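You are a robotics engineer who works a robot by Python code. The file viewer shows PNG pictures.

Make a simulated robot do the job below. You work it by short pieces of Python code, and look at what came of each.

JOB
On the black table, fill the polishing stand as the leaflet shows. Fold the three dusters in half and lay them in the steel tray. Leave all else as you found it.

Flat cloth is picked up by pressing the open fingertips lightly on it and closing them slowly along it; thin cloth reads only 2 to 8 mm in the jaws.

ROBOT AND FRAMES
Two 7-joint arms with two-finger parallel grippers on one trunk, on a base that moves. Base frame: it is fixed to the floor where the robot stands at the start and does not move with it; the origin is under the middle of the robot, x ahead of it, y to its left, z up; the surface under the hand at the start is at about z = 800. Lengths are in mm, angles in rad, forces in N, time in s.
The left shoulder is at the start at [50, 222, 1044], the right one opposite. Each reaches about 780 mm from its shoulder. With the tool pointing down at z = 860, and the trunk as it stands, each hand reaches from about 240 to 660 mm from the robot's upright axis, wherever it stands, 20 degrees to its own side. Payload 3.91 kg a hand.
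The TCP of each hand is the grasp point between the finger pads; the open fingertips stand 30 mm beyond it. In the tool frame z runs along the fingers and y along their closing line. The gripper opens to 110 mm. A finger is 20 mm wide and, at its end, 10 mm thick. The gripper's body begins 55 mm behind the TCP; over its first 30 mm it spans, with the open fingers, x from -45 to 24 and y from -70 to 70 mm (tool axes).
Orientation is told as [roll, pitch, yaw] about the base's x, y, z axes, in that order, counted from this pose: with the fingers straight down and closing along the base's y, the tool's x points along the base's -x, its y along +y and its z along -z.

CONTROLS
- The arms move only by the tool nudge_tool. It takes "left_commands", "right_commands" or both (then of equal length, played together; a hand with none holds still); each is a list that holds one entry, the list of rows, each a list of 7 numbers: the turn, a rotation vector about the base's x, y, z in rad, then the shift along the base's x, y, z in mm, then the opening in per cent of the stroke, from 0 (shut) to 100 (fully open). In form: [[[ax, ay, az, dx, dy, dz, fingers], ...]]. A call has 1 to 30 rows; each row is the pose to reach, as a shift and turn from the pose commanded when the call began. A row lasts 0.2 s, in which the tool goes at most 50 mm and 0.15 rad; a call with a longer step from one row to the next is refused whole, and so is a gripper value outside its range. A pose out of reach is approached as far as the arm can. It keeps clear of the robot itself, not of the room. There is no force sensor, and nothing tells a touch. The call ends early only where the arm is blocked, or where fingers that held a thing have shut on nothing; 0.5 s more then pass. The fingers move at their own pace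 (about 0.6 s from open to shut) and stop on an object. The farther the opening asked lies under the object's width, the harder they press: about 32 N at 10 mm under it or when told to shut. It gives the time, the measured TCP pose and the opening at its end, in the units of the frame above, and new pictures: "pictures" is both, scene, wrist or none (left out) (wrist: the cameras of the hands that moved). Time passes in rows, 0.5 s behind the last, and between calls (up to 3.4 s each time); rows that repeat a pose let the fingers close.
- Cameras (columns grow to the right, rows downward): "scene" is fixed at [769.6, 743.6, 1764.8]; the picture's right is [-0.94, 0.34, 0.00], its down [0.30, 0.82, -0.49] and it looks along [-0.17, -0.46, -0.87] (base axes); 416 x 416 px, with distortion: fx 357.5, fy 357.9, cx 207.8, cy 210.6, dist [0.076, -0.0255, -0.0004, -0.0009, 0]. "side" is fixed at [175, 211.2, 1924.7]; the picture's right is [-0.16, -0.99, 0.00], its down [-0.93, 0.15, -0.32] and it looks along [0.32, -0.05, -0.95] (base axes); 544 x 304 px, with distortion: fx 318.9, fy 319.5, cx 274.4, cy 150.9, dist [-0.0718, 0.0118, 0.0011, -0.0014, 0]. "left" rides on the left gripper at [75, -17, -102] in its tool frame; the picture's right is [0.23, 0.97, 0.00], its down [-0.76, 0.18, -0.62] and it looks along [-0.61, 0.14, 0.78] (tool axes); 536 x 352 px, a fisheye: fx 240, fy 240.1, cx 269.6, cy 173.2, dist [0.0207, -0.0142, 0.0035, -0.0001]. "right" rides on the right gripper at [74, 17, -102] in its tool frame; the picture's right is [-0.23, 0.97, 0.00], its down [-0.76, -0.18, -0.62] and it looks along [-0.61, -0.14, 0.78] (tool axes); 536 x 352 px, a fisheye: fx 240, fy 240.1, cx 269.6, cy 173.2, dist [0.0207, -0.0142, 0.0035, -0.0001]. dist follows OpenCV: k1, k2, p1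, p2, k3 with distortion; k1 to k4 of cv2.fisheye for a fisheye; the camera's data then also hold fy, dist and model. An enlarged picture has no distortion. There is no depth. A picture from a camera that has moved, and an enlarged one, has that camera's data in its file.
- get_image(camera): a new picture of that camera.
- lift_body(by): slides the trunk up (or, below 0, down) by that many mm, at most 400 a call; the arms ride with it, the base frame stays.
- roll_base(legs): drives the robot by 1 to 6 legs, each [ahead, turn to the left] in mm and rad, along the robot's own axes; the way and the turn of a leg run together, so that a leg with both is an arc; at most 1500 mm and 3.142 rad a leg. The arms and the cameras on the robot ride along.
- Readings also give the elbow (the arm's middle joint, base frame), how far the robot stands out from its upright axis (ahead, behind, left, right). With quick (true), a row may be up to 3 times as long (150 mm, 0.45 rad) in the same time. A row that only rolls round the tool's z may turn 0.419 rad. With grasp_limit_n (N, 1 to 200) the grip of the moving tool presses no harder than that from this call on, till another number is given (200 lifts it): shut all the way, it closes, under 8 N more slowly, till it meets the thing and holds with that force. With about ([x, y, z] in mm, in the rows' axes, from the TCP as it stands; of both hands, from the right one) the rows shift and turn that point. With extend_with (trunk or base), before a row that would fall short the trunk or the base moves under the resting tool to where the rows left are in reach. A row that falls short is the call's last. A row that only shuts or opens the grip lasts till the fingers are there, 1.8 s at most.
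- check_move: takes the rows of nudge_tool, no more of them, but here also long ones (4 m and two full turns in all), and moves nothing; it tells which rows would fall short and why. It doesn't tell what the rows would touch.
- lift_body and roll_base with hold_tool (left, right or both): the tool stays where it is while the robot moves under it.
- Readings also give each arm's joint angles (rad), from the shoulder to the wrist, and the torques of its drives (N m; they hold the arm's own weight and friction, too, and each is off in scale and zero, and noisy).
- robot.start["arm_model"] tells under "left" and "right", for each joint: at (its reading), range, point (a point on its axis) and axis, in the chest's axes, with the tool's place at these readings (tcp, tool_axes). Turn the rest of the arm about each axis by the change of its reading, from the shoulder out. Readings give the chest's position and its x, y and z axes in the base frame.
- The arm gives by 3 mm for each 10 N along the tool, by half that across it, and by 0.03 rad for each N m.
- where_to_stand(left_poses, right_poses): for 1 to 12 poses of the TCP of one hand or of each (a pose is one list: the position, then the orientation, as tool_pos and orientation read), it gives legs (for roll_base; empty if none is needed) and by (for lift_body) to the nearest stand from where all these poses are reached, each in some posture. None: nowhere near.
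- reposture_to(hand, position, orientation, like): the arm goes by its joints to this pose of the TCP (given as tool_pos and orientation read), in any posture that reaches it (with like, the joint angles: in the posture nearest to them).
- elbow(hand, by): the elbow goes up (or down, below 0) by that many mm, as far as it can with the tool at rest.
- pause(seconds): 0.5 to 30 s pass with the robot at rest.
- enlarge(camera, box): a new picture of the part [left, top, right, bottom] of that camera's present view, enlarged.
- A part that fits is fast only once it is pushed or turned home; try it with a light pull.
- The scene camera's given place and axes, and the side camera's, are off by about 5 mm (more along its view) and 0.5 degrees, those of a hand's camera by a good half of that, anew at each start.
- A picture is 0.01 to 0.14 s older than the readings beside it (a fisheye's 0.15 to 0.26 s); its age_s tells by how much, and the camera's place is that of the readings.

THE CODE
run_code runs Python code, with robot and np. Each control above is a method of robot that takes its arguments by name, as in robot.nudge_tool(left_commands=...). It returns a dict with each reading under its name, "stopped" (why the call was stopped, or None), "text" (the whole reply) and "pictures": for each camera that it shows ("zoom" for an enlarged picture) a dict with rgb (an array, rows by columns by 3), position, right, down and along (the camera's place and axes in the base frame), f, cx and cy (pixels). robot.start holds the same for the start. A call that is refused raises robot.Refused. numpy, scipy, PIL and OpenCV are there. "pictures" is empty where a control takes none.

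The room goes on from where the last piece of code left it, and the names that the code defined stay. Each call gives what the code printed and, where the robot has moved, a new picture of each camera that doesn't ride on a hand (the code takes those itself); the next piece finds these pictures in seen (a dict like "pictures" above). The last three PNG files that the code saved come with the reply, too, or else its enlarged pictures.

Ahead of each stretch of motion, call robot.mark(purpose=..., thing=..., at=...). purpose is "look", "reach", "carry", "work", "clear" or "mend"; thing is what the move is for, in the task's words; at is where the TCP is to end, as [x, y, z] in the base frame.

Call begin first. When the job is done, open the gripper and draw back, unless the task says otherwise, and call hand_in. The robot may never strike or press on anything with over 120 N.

Request:
begin()

```text
The code runs in /workdir/runs/start0.
time_s: 0.0
left_tool_pos: [435.8, 227.6, 943.1]
left_orientation: [0.0, 0.0, 0.002]
left_width: 110.0
left_joint angles: [1.827, 0.894, -1.609, 1.798, -1.377, 1.691, -2.227]
left_joint torques: [11.02, -0.05, 6.19, -1.81, -0.14, -0.38, -0.08]
left_elbow: [246.0, 442.0, 1095.0]
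right_tool_pos: [527.1, -133.3, 922.0]
right_orientation: [0.0, 0.0, 0.0]
right_width: 110.0
right_joint angles: [1.689, 0.457, -1.534, 1.302, -1.491, 1.684, -2.29]
right_joint torques: [16.28, 0.32, 6.42, -1.0, 0.15, -0.18, -0.15]
right_elbow: [324.0, -336.0, 1078.0]
trunk travel left (down, up): [-286.0, 196.0]
robot x, y, heading: [2.6, 0.8, -0.002]
stands out: [580.0, 290.0, 500.0, 400.0]
chest position: [-0.0, -0.0, 1044.2]
chest axes: [[1.0, 0.0, 0.0], [0.0, 1.0, 0.0], [0.0, 0.0, 1.0]]
at 0 s; pictures: scene, side
```

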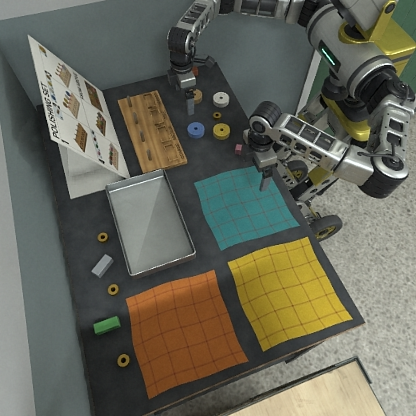

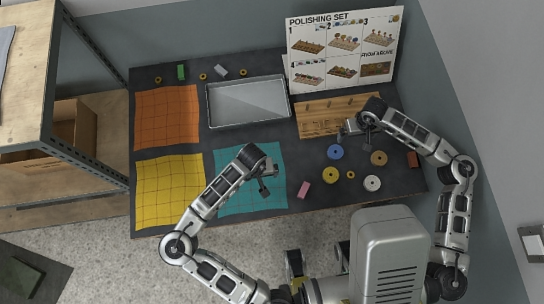

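```python
from PIL import Image
import cv2, json
print({k:(v if k not in('pictures','text') else None) for k,v in robot.start.items()})
def save(p,name,scale=1):
    im=Image.fromarray(p['rgb'] if isinstance(p,dict) else p)
    if scale!=1: im=im.resize((int(im.width*scale),int(im.height*scale)),Image.LANCZOS)
    im.save(name)
z1=robot.enlarge(camera='side',box=[280,0,410,100])['pictures']['zoom']
print({k:v for k,v in z1.items() if k!='rgb'}, z1['rgb'].shape)
save(z1,'a.png')
z2=robot.enlarge(camera='side',box=[280,80,430,210])['pictures']['zoom']
save(z2,'b.png')
z3=robot.enlarge(camera='scene',box=[20,25,140,200])['pictures']['zoom']
save(z3,'c.png')
```

```text
{'stopped': None, 'text': None, 'time_s': 0.0, 'left_tool_pos': [435.8, 227.6, 943.1], 'left_orientation': [0.0, 0.0, 0.002], 'left_width': 110.0, 'left_joint angles': [1.827, 0.894, -1.609, 1.798, -1.377, 1.691, -2.227], 'left_joint torques': [11.02, -0.05, 6.19, -1.81, -0.14, -0.38, -0.08], 'left_elbow': [246.0, 442.0, 1095.0], 'right_tool_pos': [527.1, -133.3, 922.0], 'right_orientation': [0.0, 0.0, 0.0], 'right_width': 110.0, 'right_joint angles': [1.689, 0.457, -1.534, 1.302, -1.491, 1.684, -2.29], 'right_joint torques': [16.28, 0.32, 6.42, -1.0, 0.15, -0.18, -0.15], 'right_elbow': [324.0, -336.0, 1078.0], 'trunk travel left (down, up)': [-286.0, 196.0], 'robot x, y, heading': [2.6, 0.8, -0.002], 'stands out': [580.0, 290.0, 500.0, 400.0], 'chest position': [-0.0, -0.0, 1044.2], 'chest axes': [[1.0, 0.0, 0.0], [0.0, 1.0, 0.0], [0.0, 0.0, 1.0]], 'pictures': None, 'arm_model': {'left': {'at': [1.82649, 0.89326, -1.60884, 1.79804, -1.37776, 1.69105, -2.22652], 'range': [[-1.15192, 2.96706], [-0.40143, 2.56563], [-2.56563, 2.56563], [0.03491, 2.51327], [-2.86234, 2.86234], [-2.00713, 2.00713], [-3.00197, 3.00197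]], 'point': [[50.0, 157.8, 0.0], [50.0, 222.2, 0.0], [104.1, 291.8, 14.2], [245.7, 441.6, 50.4], [316.9, 381.5, 65.3], [435.7, 227.6, 88.9], [435.7, 227.6, 33.9]], 'axis': [[0.0, -1.0, 0.0], [-0.253, 0.0, 0.9675], [-0.6065, -0.7791, -0.1586], [0.2241, 0.0238, -0.9743], [-0.6066, 0.7858, -0.1203], [0.7916, 0.6111, 0.0001], [-0.0003, 0.0002, 1.0]], 'slides': [False, False, False, False, False, False, False], 'tcp': [435.8, 227.6, -101.1], 'tool_axes': [[-1.0, -0.0017, -0.0003], [-0.0017, 1.0, -0.0002], [0.0003, -0.0002, -1.0]]}, 'right': {'at': [1.68965, 0.45675, -1.53449, 1.30271, -1.49034, 1.68407, -2.289], 'range': [[-1.15192, 2.96706], [-0.40143, 2.56563], [-2.56563, 2.56563], [0.03491, 2.51327], [-2.86234, 2.86234], [-2.00713, 2.00713], [-3.00197, 3.00197]], 'point': [[50.0, -157.8, 0.0], [50.0, -222.2, 0.0], [129.6, -261.6, 9.5], [323.9, -335.6, 33.5], [399.0, -279.9, 45.5], [527.1, -133.4, 67.7], [527.1, -133.4, 12.7]], 'axis': [[0.0, -1.0, 0.0], [0.1187, 0.0, -0.9929], [0.8911, -0.4411, 0.1065], [-0.1345, -0.0326, 0.9904], [0.6539, 0.748, 0.1134], [-0.7529, 0.6581, 0.0005], [-0.0002, 0.0006, -1.0]], 'slides': [False, False, False, False, False, False, False], 'tcp': [527.0, -133.3, -122.3], 'tool_axes': [[-1.0, 0.0, 0.0002], [0.0, 1.0, 0.0006], [-0.0002, 0.0006, -1.0]]}}}
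{'position': array([ 175. ,  211.2, 1924.7]), 'right': array([-0.1566, -0.9877,  0.    ]), 'down': array([-0.9342,  0.1481, -0.3246]), 'along': array([ 0.3206, -0.0508, -0.9458]), 'f': 936.2, 'cx': 58.1, 'cy': 456.7, 'age_s': 0.04} (307, 544, 3)
at 0 s; pictures: a.png, b.png, c.png
```

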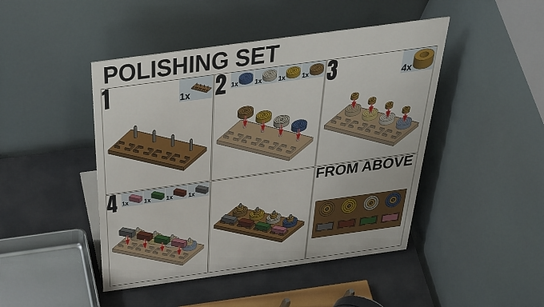

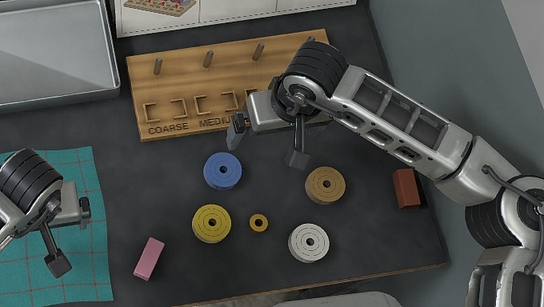

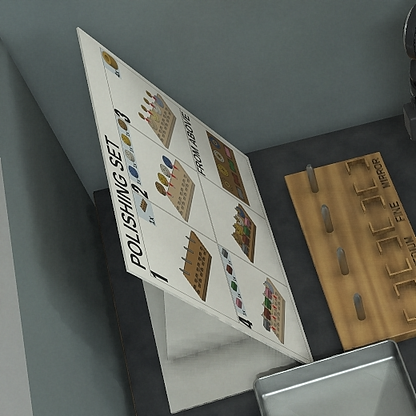

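```python
def Z(cam,box,name=None,scale=1):
    p=robot.enlarge(camera=cam,box=box)['pictures']['zoom']
    if name: save(p,name,scale)
    return p
Z('side',[318,14,408,64],'a.png',2)
Z('side',[318,45,408,95],'b.png',2)
Z('side',[280,45,370,95],'c.png',2)
```

```text
at 0 s; pictures: a.png, b.png, c.png
```

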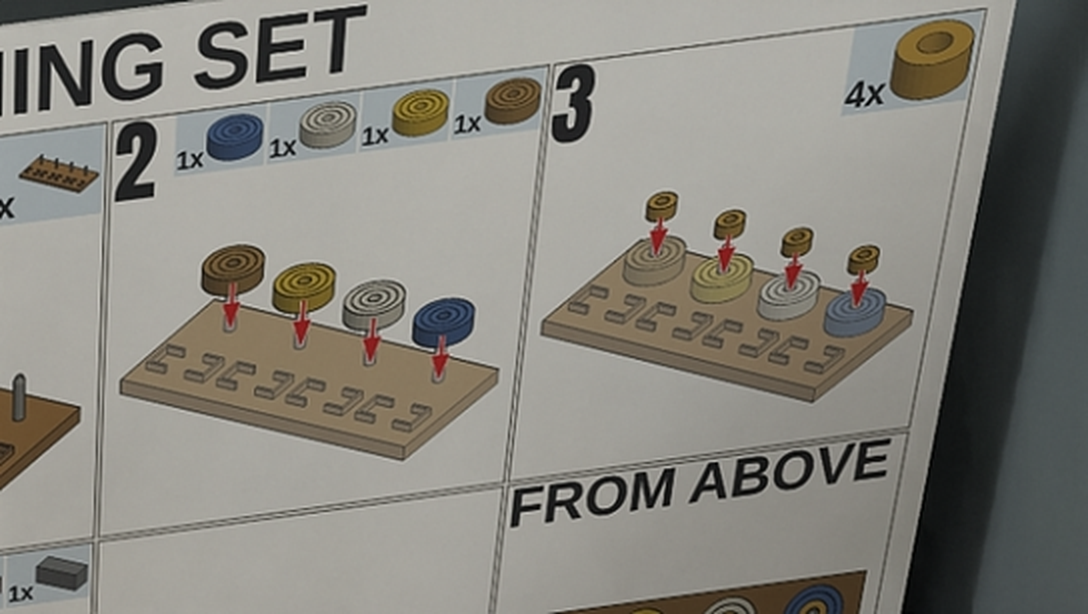

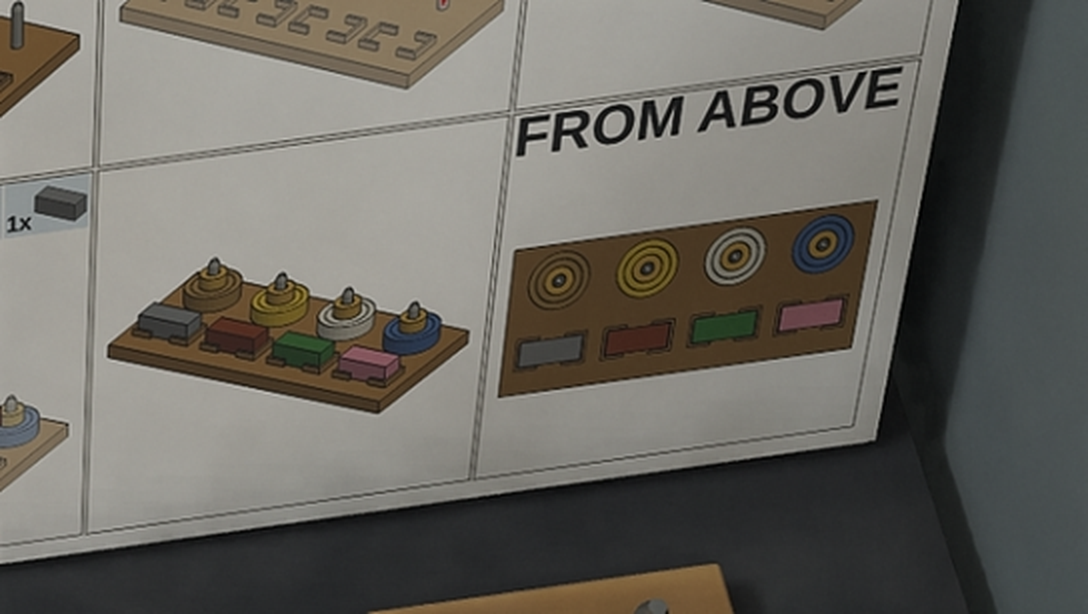

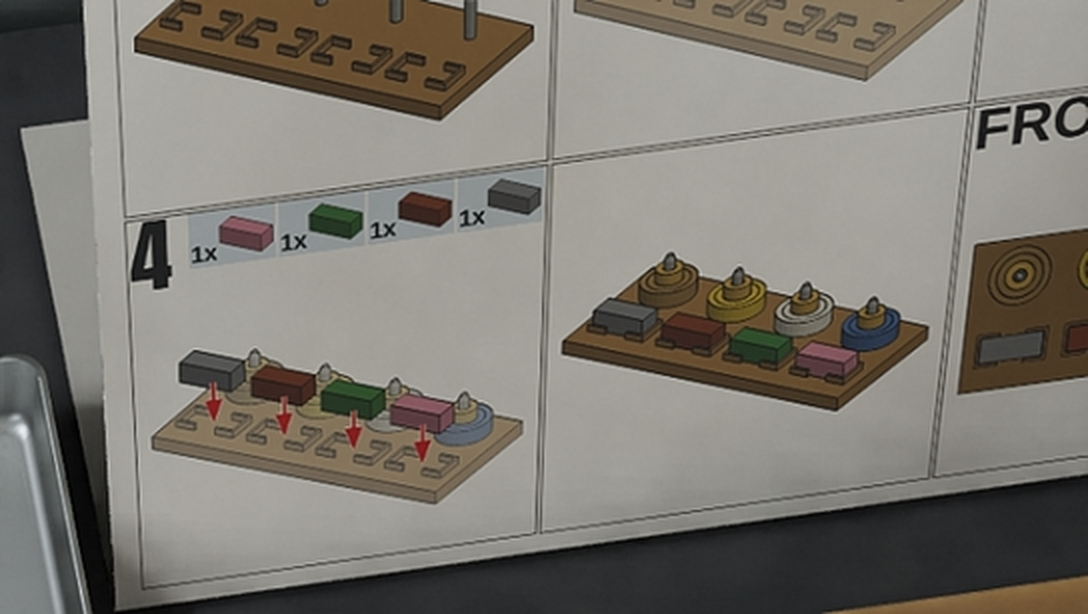

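```python
Z('side',[120,50,300,150],'a.png',2)
Z('side',[120,130,320,242],'b.png',2)
Z('scene',[110,50,260,200],'c.png',2)
```

```text
at 0 s; pictures: a.png, b.png, c.png
```

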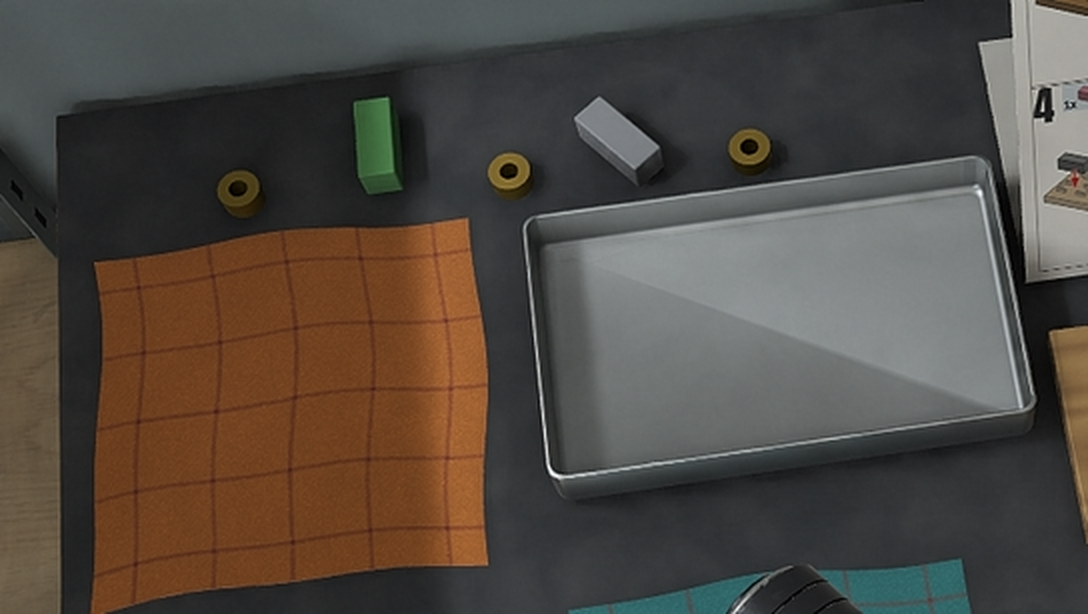

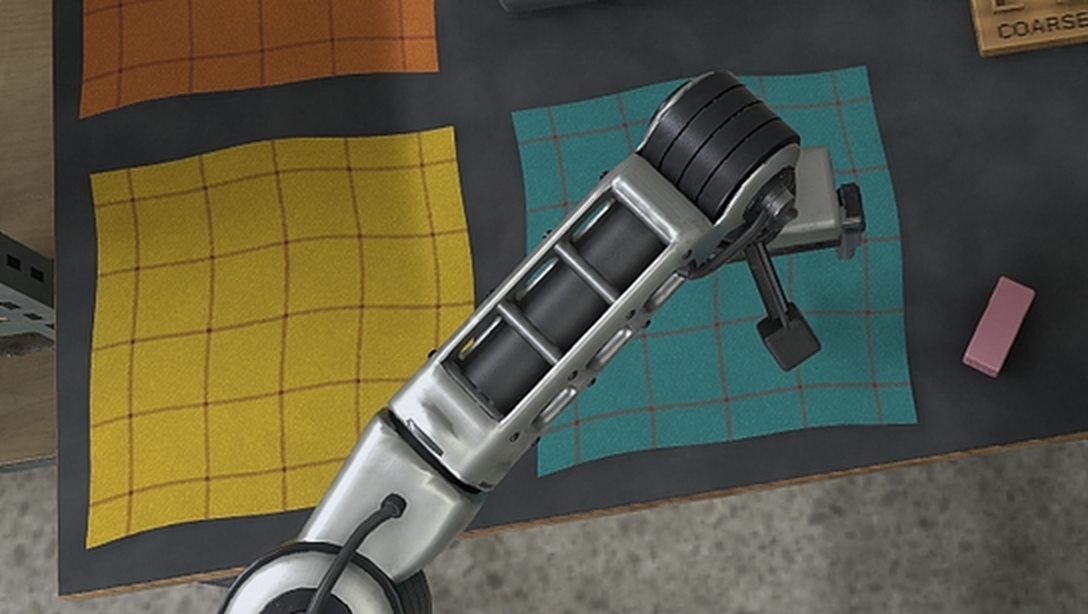

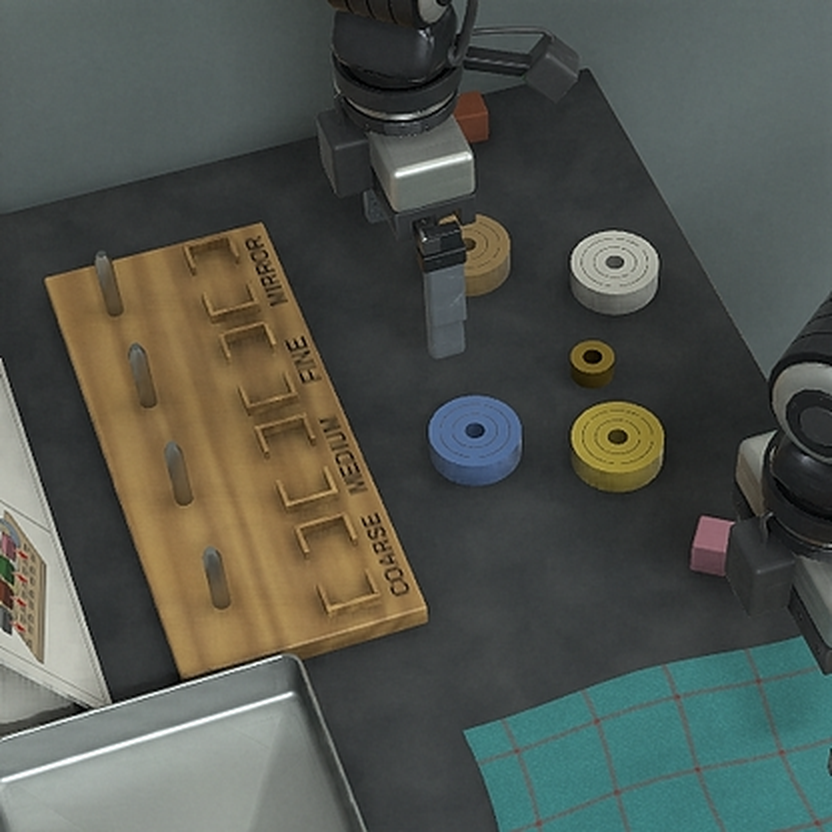

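```python
pl=robot.get_image(camera='left')['pictures']['left']
pr=robot.get_image(camera='right')['pictures']['right']
print({k:v for k,v in pr.items() if k!='rgb'})
save(pl,'a.png',2);save(pr,'b.png',2)
Z('scene',[60,150,280,410],'c.png',2)
```

```text
{'position': array([ 454.4, -116. , 1024.1]), 'right': array([ 2.272e-01,  9.738e-01, -8.000e-04]), 'down': array([ 0.7617, -0.1773,  0.6232]), 'along': array([ 0.6068, -0.1423, -0.7821]), 'f': 240.0, 'cx': 269.6, 'cy': 173.2, 'fy': 240.1, 'dist': array([ 0.0207, -0.0142,  0.0035, -0.0001]), 'model': 'fisheye', 'age_s': 0.223}
at 0 s; pictures: a.png, b.png, c.png
```

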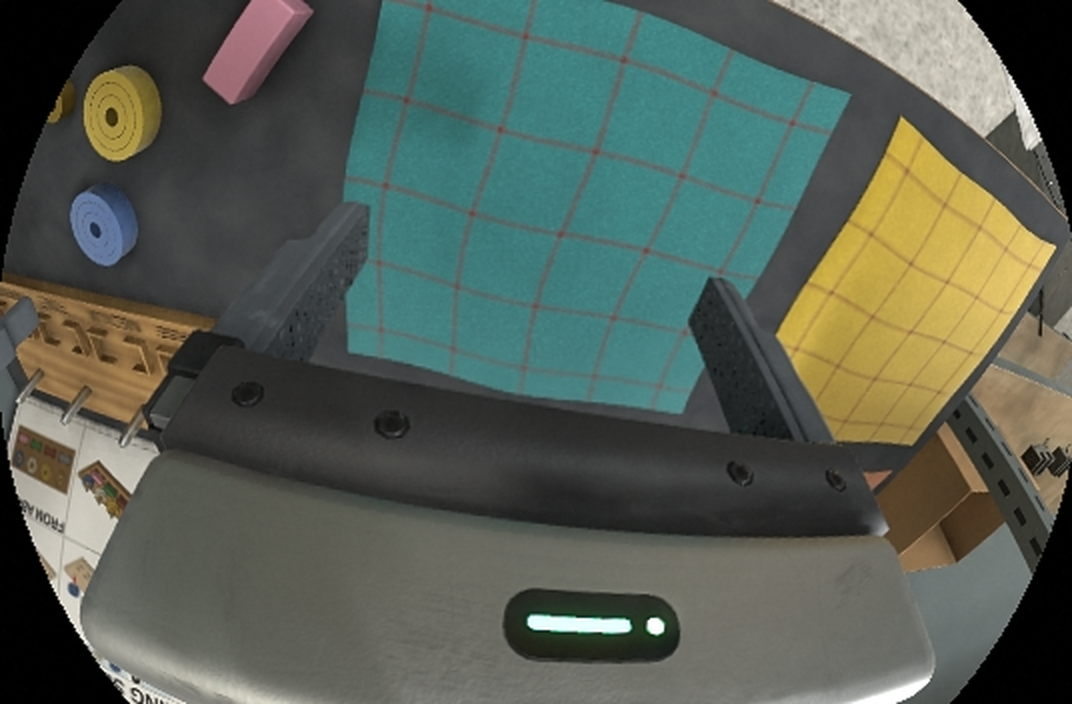

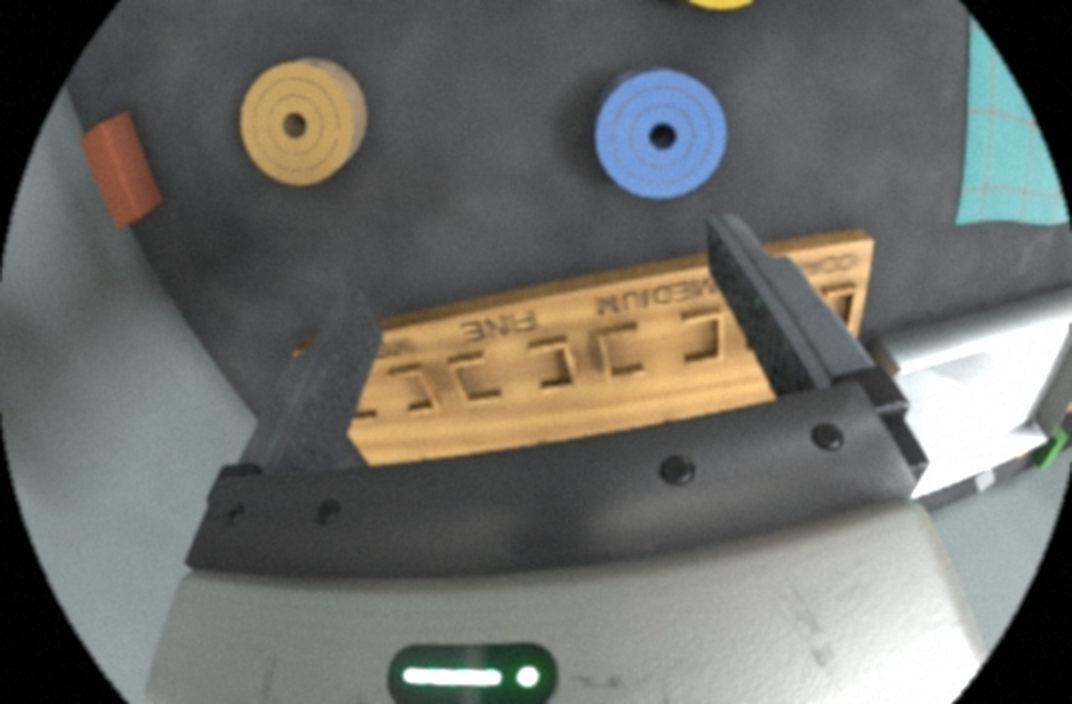

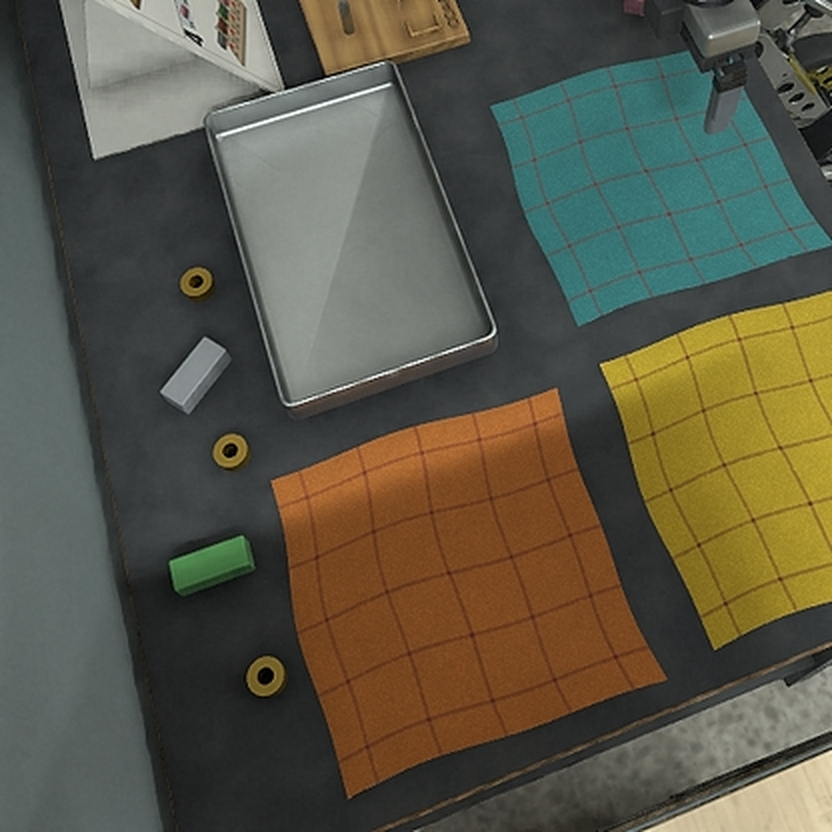

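```python
from scipy.spatial.transform import Rotation as Rot
from scipy.optimize import least_squares
def camR(p):
    R=np.array([p['right'],p['down'],p['along']],float)
    U,S,Vt=np.linalg.svd(R); return U@Vt
def Kof(p): return np.array([[p['f'],0,p['cx']],[0,p.get('fy',p['f']),p['cy']],[0,0,1.]])
def proj(p,P):
    P=np.atleast_2d(np.array(P,float)); c=(P-np.array(p['position']))@camR(p).T
    if p.get('model')=='fisheye':
        r=np.hypot(c[:,0],c[:,1]); th=np.arctan2(r,c[:,2]); k=p['dist']
        td=th*(1+k[0]*th**2+k[1]*th**4+k[2]*th**6+k[3]*th**8)
        x=c[:,0]/np.maximum(r,1e-9)*td; y=c[:,1]/np.maximum(r,1e-9)*td
    else:
        x=c[:,0]/c[:,2]; y=c[:,1]/c[:,2]
        if p.get('dist') is not None:
            k1,k2,p1,p2,k3=p['dist']; r2=x*x+y*y; g=1+k1*r2+k2*r2**2+k3*r2**3
            x,y=x*g+2*p1*x*y+p2*(r2+2*x*x), y*g+p1*(r2+2*y*y)+2*p2*x*y
    return np.stack([x*p['f']+p['cx'],y*p.get('fy',p['f'])+p['cy']],1)
def ray(p,uv):
    uv=np.atleast_2d(np.array(uv,float))
    x=(uv[:,0]-p['cx'])/p['f']; y=(uv[:,1]-p['cy'])/p.get('fy',p['f'])
    if p.get('model')=='fisheye':
        td=np.hypot(x,y); th=td.copy(); k=p['dist']
        for i in range(20): th=td/(1+k[0]*th**2+k[1]*th**4+k[2]*th**6+k[3]*th**8)
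        s=np.sin(th)/np.maximum(td,1e-9); d=np.stack([x*s,y*s,np.cos(th)],1)
    else:
        if p.get('dist') is not None:
            u=cv2.undistortPoints(uv.reshape(-1,1,2),Kof(p),np.array(p['dist'],float)).reshape(-1,2); x,y=u[:,0],u[:,1]
        d=np.stack([x,y,np.ones_like(x)],1); d/=np.linalg.norm(d,axis=1,keepdims=True)
    return d@camR(p)
def onz(p,uv,z):
    d=ray(p,uv); o=np.array(p['position'],float); t=(z-o[2])/d[:,2]
    return o+d*t[:,None]
def tri(obs):
    A=np.zeros((3,3));b=np.zeros(3);L=[]
    for p,uv in obs:
        d=ray(p,uv)[0];o=np.array(p['position'],float);M=np.eye(3)-np.outer(d,d);A+=M;b+=M@o;L.append((M,o))
    X=np.linalg.solve(A,b); return X,[round(float(np.linalg.norm(M@(X-o))),2) for M,o in L]
def topview(p,x0,x1,y0,y1,z,res=1.0,grid=50):
    # picture: up = +x, left = +y
    xs=np.arange(x1,x0,-res); ys=np.arange(y1,y0,-res)
    Y,X=np.meshgrid(ys,xs); P=np.stack([X.ravel(),Y.ravel(),np.full(X.size,z)],1)
    uv=proj(p,P).astype(np.float32)
    im=cv2.remap(p['rgb'],uv[:,0].reshape(X.shape),uv[:,1].reshape(X.shape),cv2.INTER_CUBIC)
    im=np.ascontiguousarray(im)
    if grid:
        ov=im.copy()
        for x in np.arange(np.ceil(x0/grid)*grid,x1,grid):
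            r=int(round((x1-x)/res)); cv2.line(ov,(0,r),(im.shape[1],r),(255,255,255),1); cv2.putText(im,str(int(x)),(2,r-2),0,0.4,(255,255,0),1);cv2.putText(ov,str(int(x)),(2,r-2),0,0.4,(255,255,0),1)
        for y in np.arange(np.ceil(y0/grid)*grid,y1,grid):
            c=int(round((y1-y)/res)); cv2.line(ov,(c,0),(c,im.shape[0]),(255,255,255),1); cv2.putText(im,str(int(y)),(c+2,12),0,0.4,(255,255,0),1);cv2.putText(ov,str(int(y)),(c+2,12),0,0.4,(255,255,0),1)
        im=cv2.addWeighted(im,0.75,ov,0.25,0)
    return im
S0=Z('side',[115,30,440,245]); C0=Z('scene',[10,50,380,416])
print(S0['rgb'].shape,C0['rgb'].shape)
save(topview(S0,250,1000,-450,850,800,1.1),'a.png'); save(topview(C0,250,1000,-450,850,800,1.1),'b.png')
print({k:v for k,v in robot.start['pictures']['side'].items() if k!='rgb'})
```

```text
(307, 544, 3) (416, 416, 3)
{'position': array([ 175. ,  211.2, 1924.7]), 'right': array([-0.1566, -0.9877,  0.    ]), 'down': array([-0.9342,  0.1481, -0.3246]), 'along': array([ 0.3206, -0.0508, -0.9458]), 'f': 318.9, 'cx': 274.4, 'cy': 150.9, 'fy': 319.5, 'dist': array([-0.0718,  0.0118,  0.0011, -0.0014,  0.    ]), 'model': 'radial', 'age_s': 0.04}
at 0 s; pictures: a.png, b.png
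```

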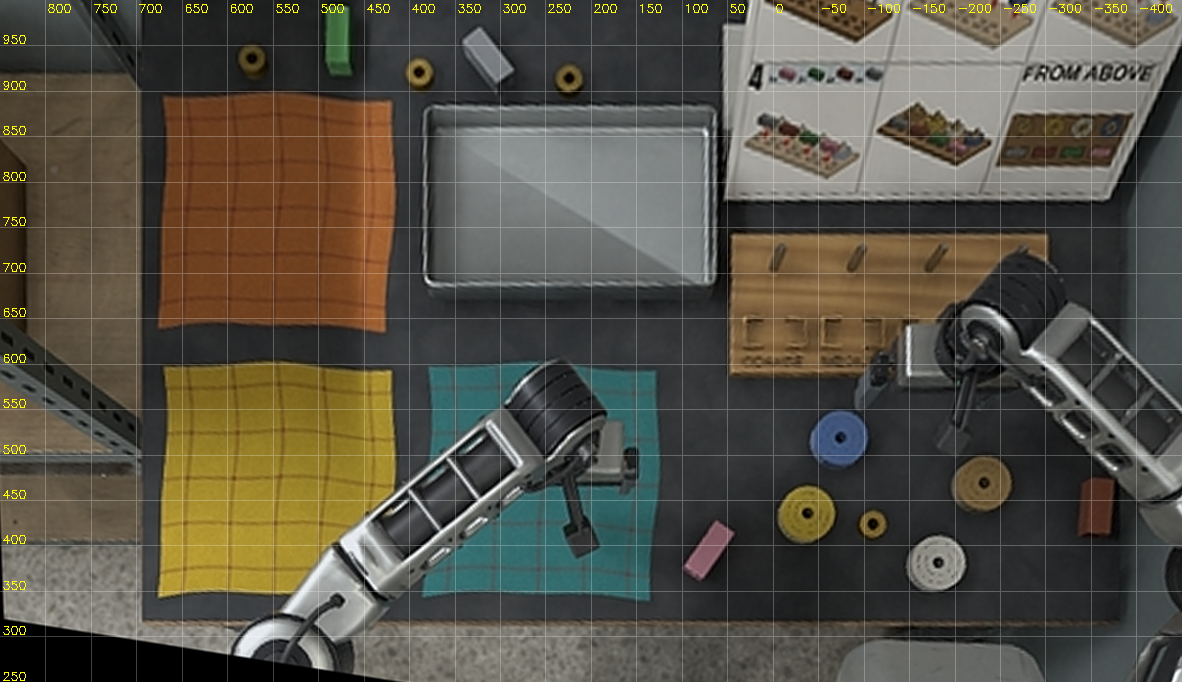

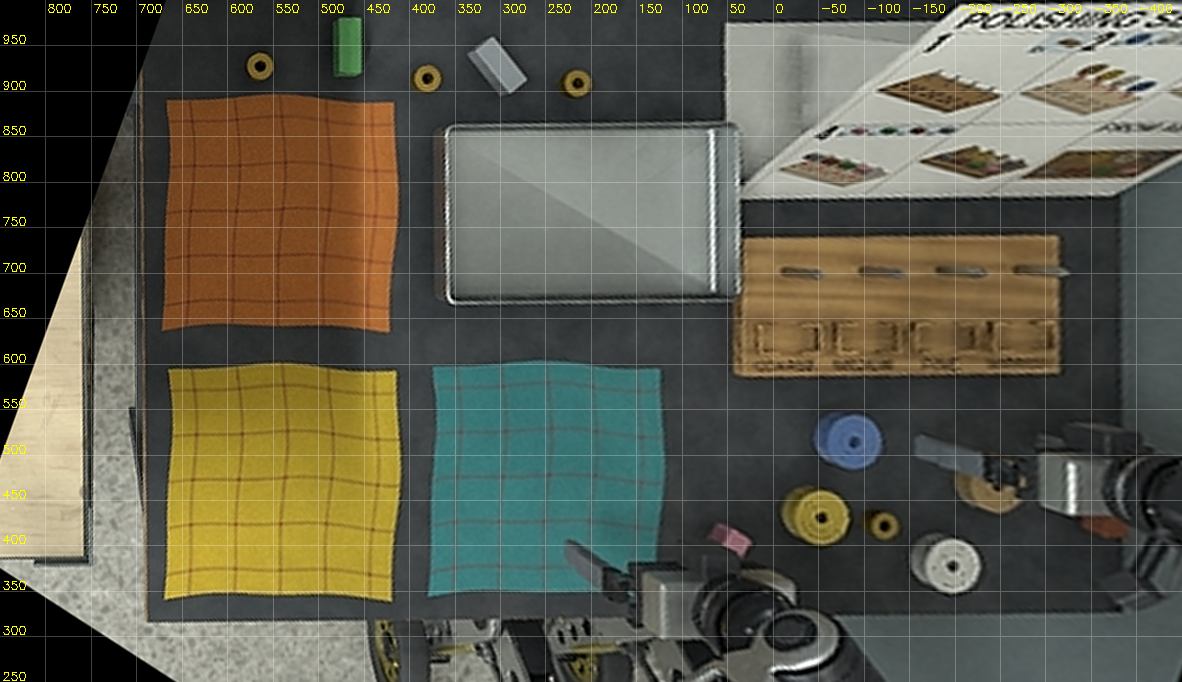

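```python
Z('scene',[230,0,416,260],'a.png',2)
Z('side',[230,190,500,304],'b.png',2)
Z('scene',[200,200,416,416],'c.png',2)
for pose in ([912,222,825,0,0,0],[925,570,825,0,0,0],[925,570,825,0,-0.6,0],[945,472,825,0,-0.6,0],[945,472,825,0,-0.9,0],[700,0,870,0,0,0]):
    r=robot.where_to_stand(left_poses=[pose]); print(pose,r['text'])
for pose in ([700,0,870,0,0,0],[700,-250,870,0,0,0],[700,-250,840,0,0,0]):
    r=robot.where_to_stand(right_poses=[pose]); print(pose,r['text'])
```

```text
[912, 222, 825, 0, 0, 0] legs: None
by: None
[925, 570, 825, 0, 0, 0] legs: None
by: None
[925, 570, 825, 0, -0.6, 0] legs: [[0.0, 1.405], [456.2, 0.0], [0.0, -2.452]]
by: 0.0
[945, 472, 825, 0, -0.6, 0] legs: [[0.0, 1.374], [382.4, 0.0], [0.0, -2.421]]
by: 0.0
[945, 472, 825, 0, -0.9, 0] legs: [[0.0, 0.983], [270.4, 0.0], [0.0, -1.244]]
by: -100.0
[700, 0, 870, 0, 0, 0] legs: [[0.0, -0.464], [167.7, 0.0], [0.0, 0.202]]
by: 0.0
[700, 0, 870, 0, 0, 0] legs: [[0.0, 0.464], [167.7, 0.0], [0.0, -0.202]]
by: 0.0
[700, -250, 870, 0, 0, 0] legs: [[150.0, 0.0], [0.0, 0.262]]
by: 0.0
[700, -250, 840, 0, 0, 0] legs: [[150.0, 0.0], [0.0, 0.262]]
by: 0.0
at 0 s; pictures: scene, side, a.png, b.png, c.png
```

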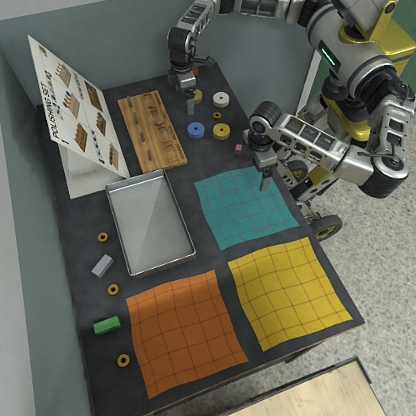

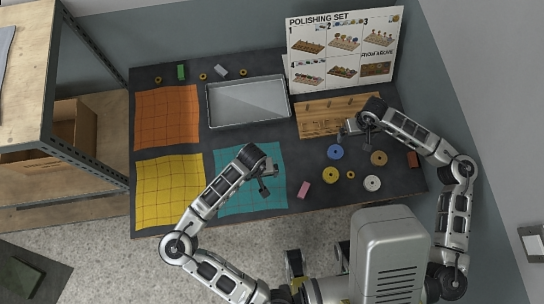

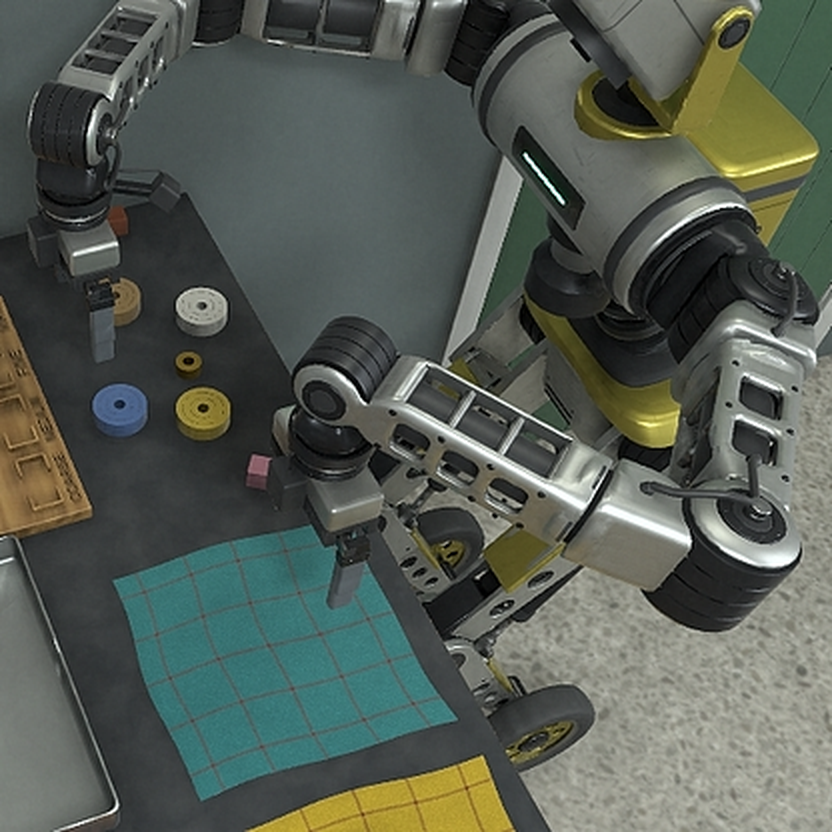

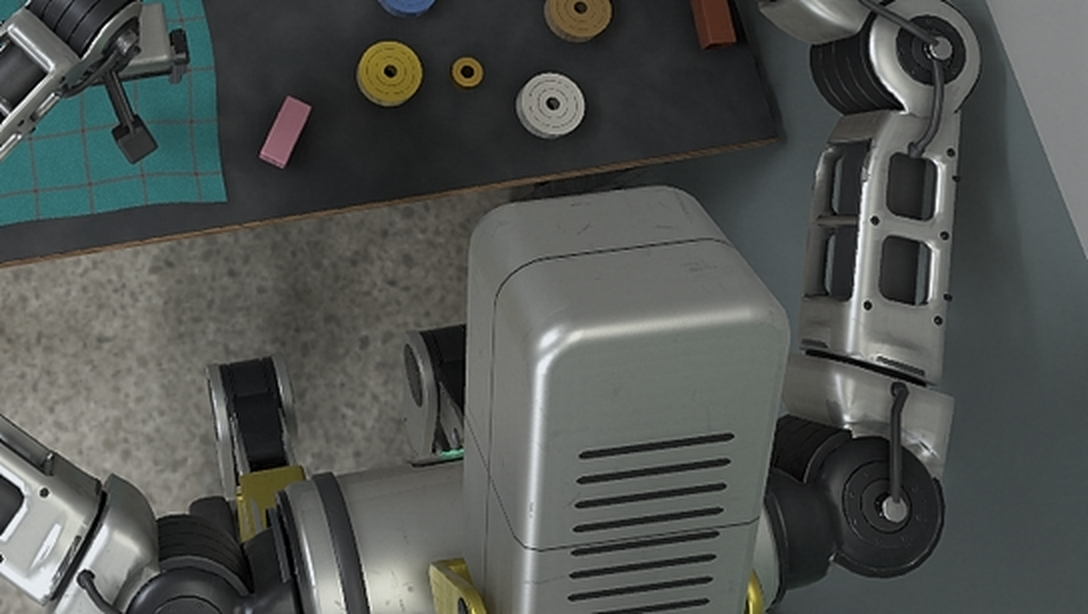

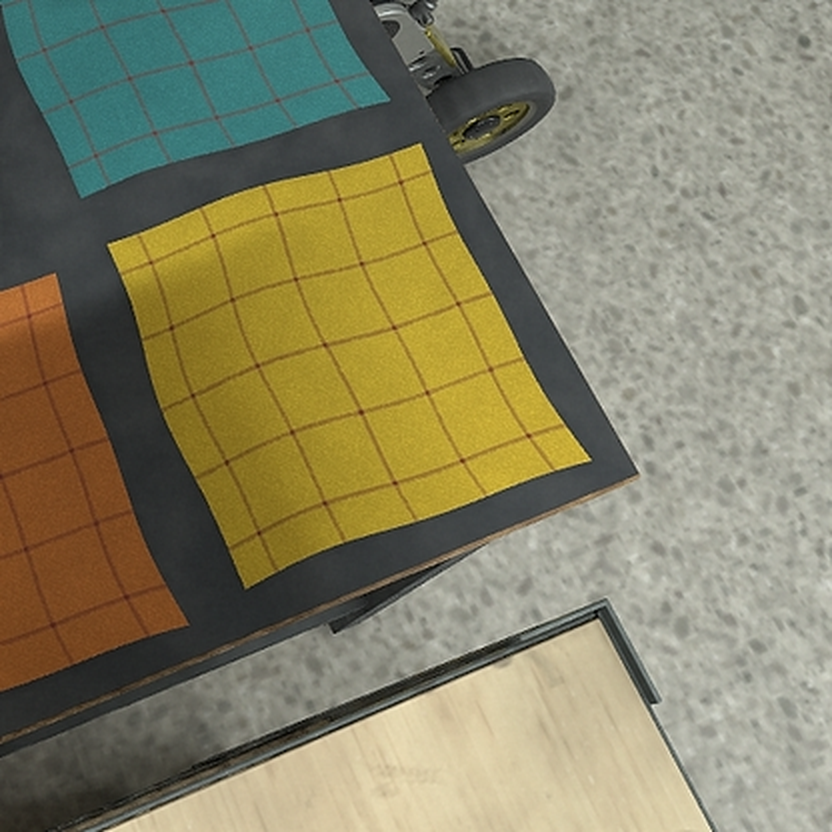

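```python
import pickle
sA=Z('side',[290,90,380,141],'a.png',2)
cA=Z('scene',[112,85,192,175],'b.png',2)
sB=Z('side',[315,140,405,196],'c.png',2)
for p in (sA,cA,sB): print(p['rgb'].shape,p['f'],p['cx'],p['cy'])
```

```text
(307, 544, 3) 1894.0 -92.2 365.8
(416, 416, 3) 1671.2 466.9 580.9
(307, 544, 3) 1727.6 -197.3 60.0
at 0 s; pictures: a.png, b.png, c.png
```

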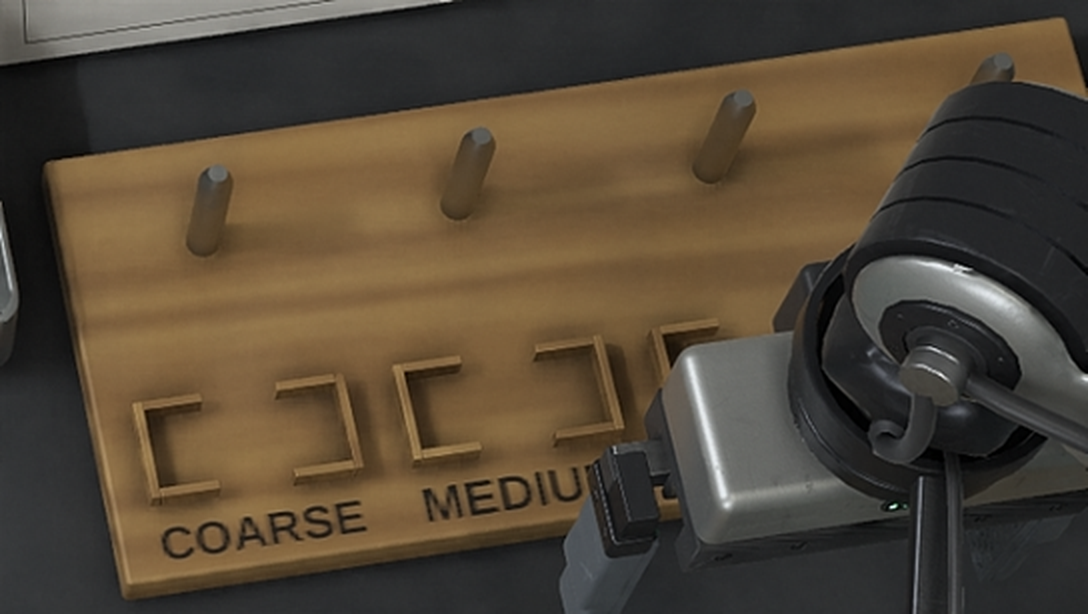

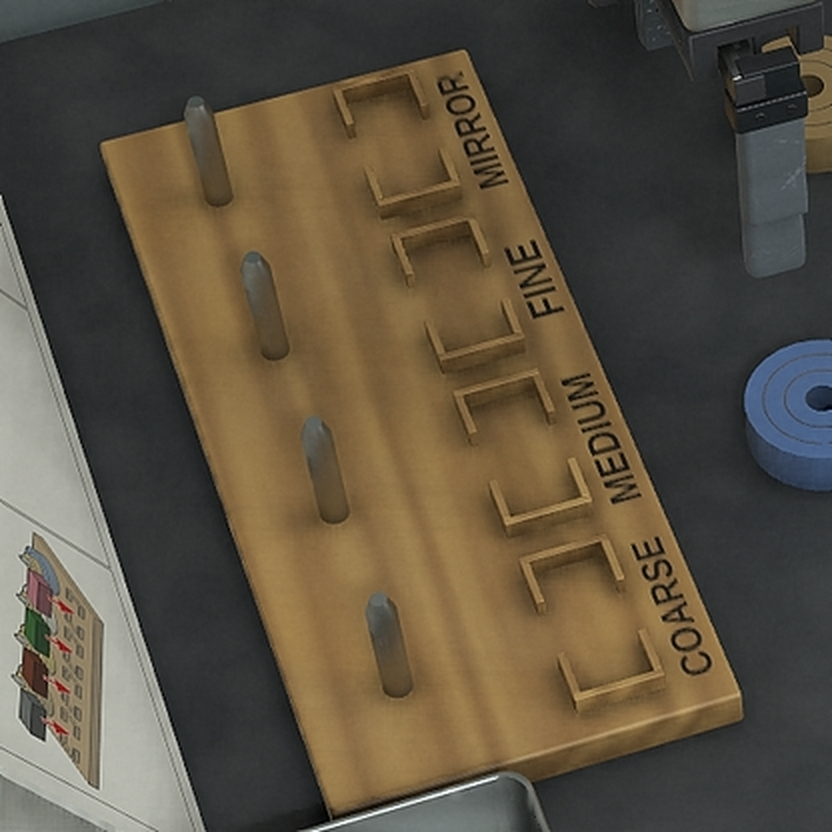

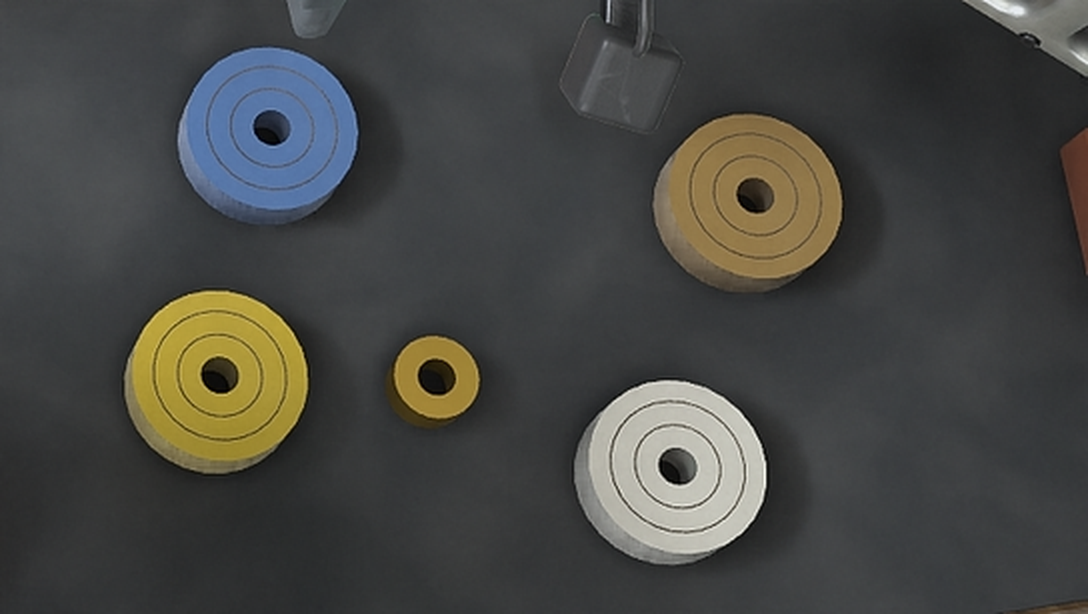

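```python
rA=Z('right',[100,0,400,200],'a.png',2)
lA=Z('left',[20,0,240,150],'b.png',2)
cB=Z('scene',[180,80,252,160],'c.png',2)
for p in (rA,lA,cB): print({k:v for k,v in p.items() if k!='rgb'},p['rgb'].shape)
```

```text
{'position': array([ 454.4, -116. , 1024.1]), 'right': array([ 2.272e-01,  9.738e-01, -8.000e-04]), 'down': array([ 0.7617, -0.1773,  0.6232]), 'along': array([ 0.6068, -0.1423, -0.7821]), 'f': 291.4, 'cx': 317.3, 'cy': 410.4, 'age_s': 0.223} (536, 536, 3)
{'position': array([ 360.2,  210.4, 1045.5]), 'right': array([-0.229 ,  0.9735, -0.0016]), 'down': array([0.7612, 0.18  , 0.6231]), 'along': array([ 0.6068,  0.1415, -0.7822]), 'f': 261.8, 'cx': 561.4, 'cy': 561.4, 'age_s': 0.207} (536, 536, 3)
{'position': array([ 769.6,  743.6, 1764.8]), 'right': array([-0.9403,  0.3405,  0.    ]), 'down': array([ 0.2974,  0.8214, -0.4867]), 'along': array([-0.1657, -0.4577, -0.8736]), 'f': 1890.2, 'cx': 164.7, 'cy': 682.6, 'age_s': 0.042} (416, 416, 3)
at 0 s; pictures: a.png, b.png, c.png
```

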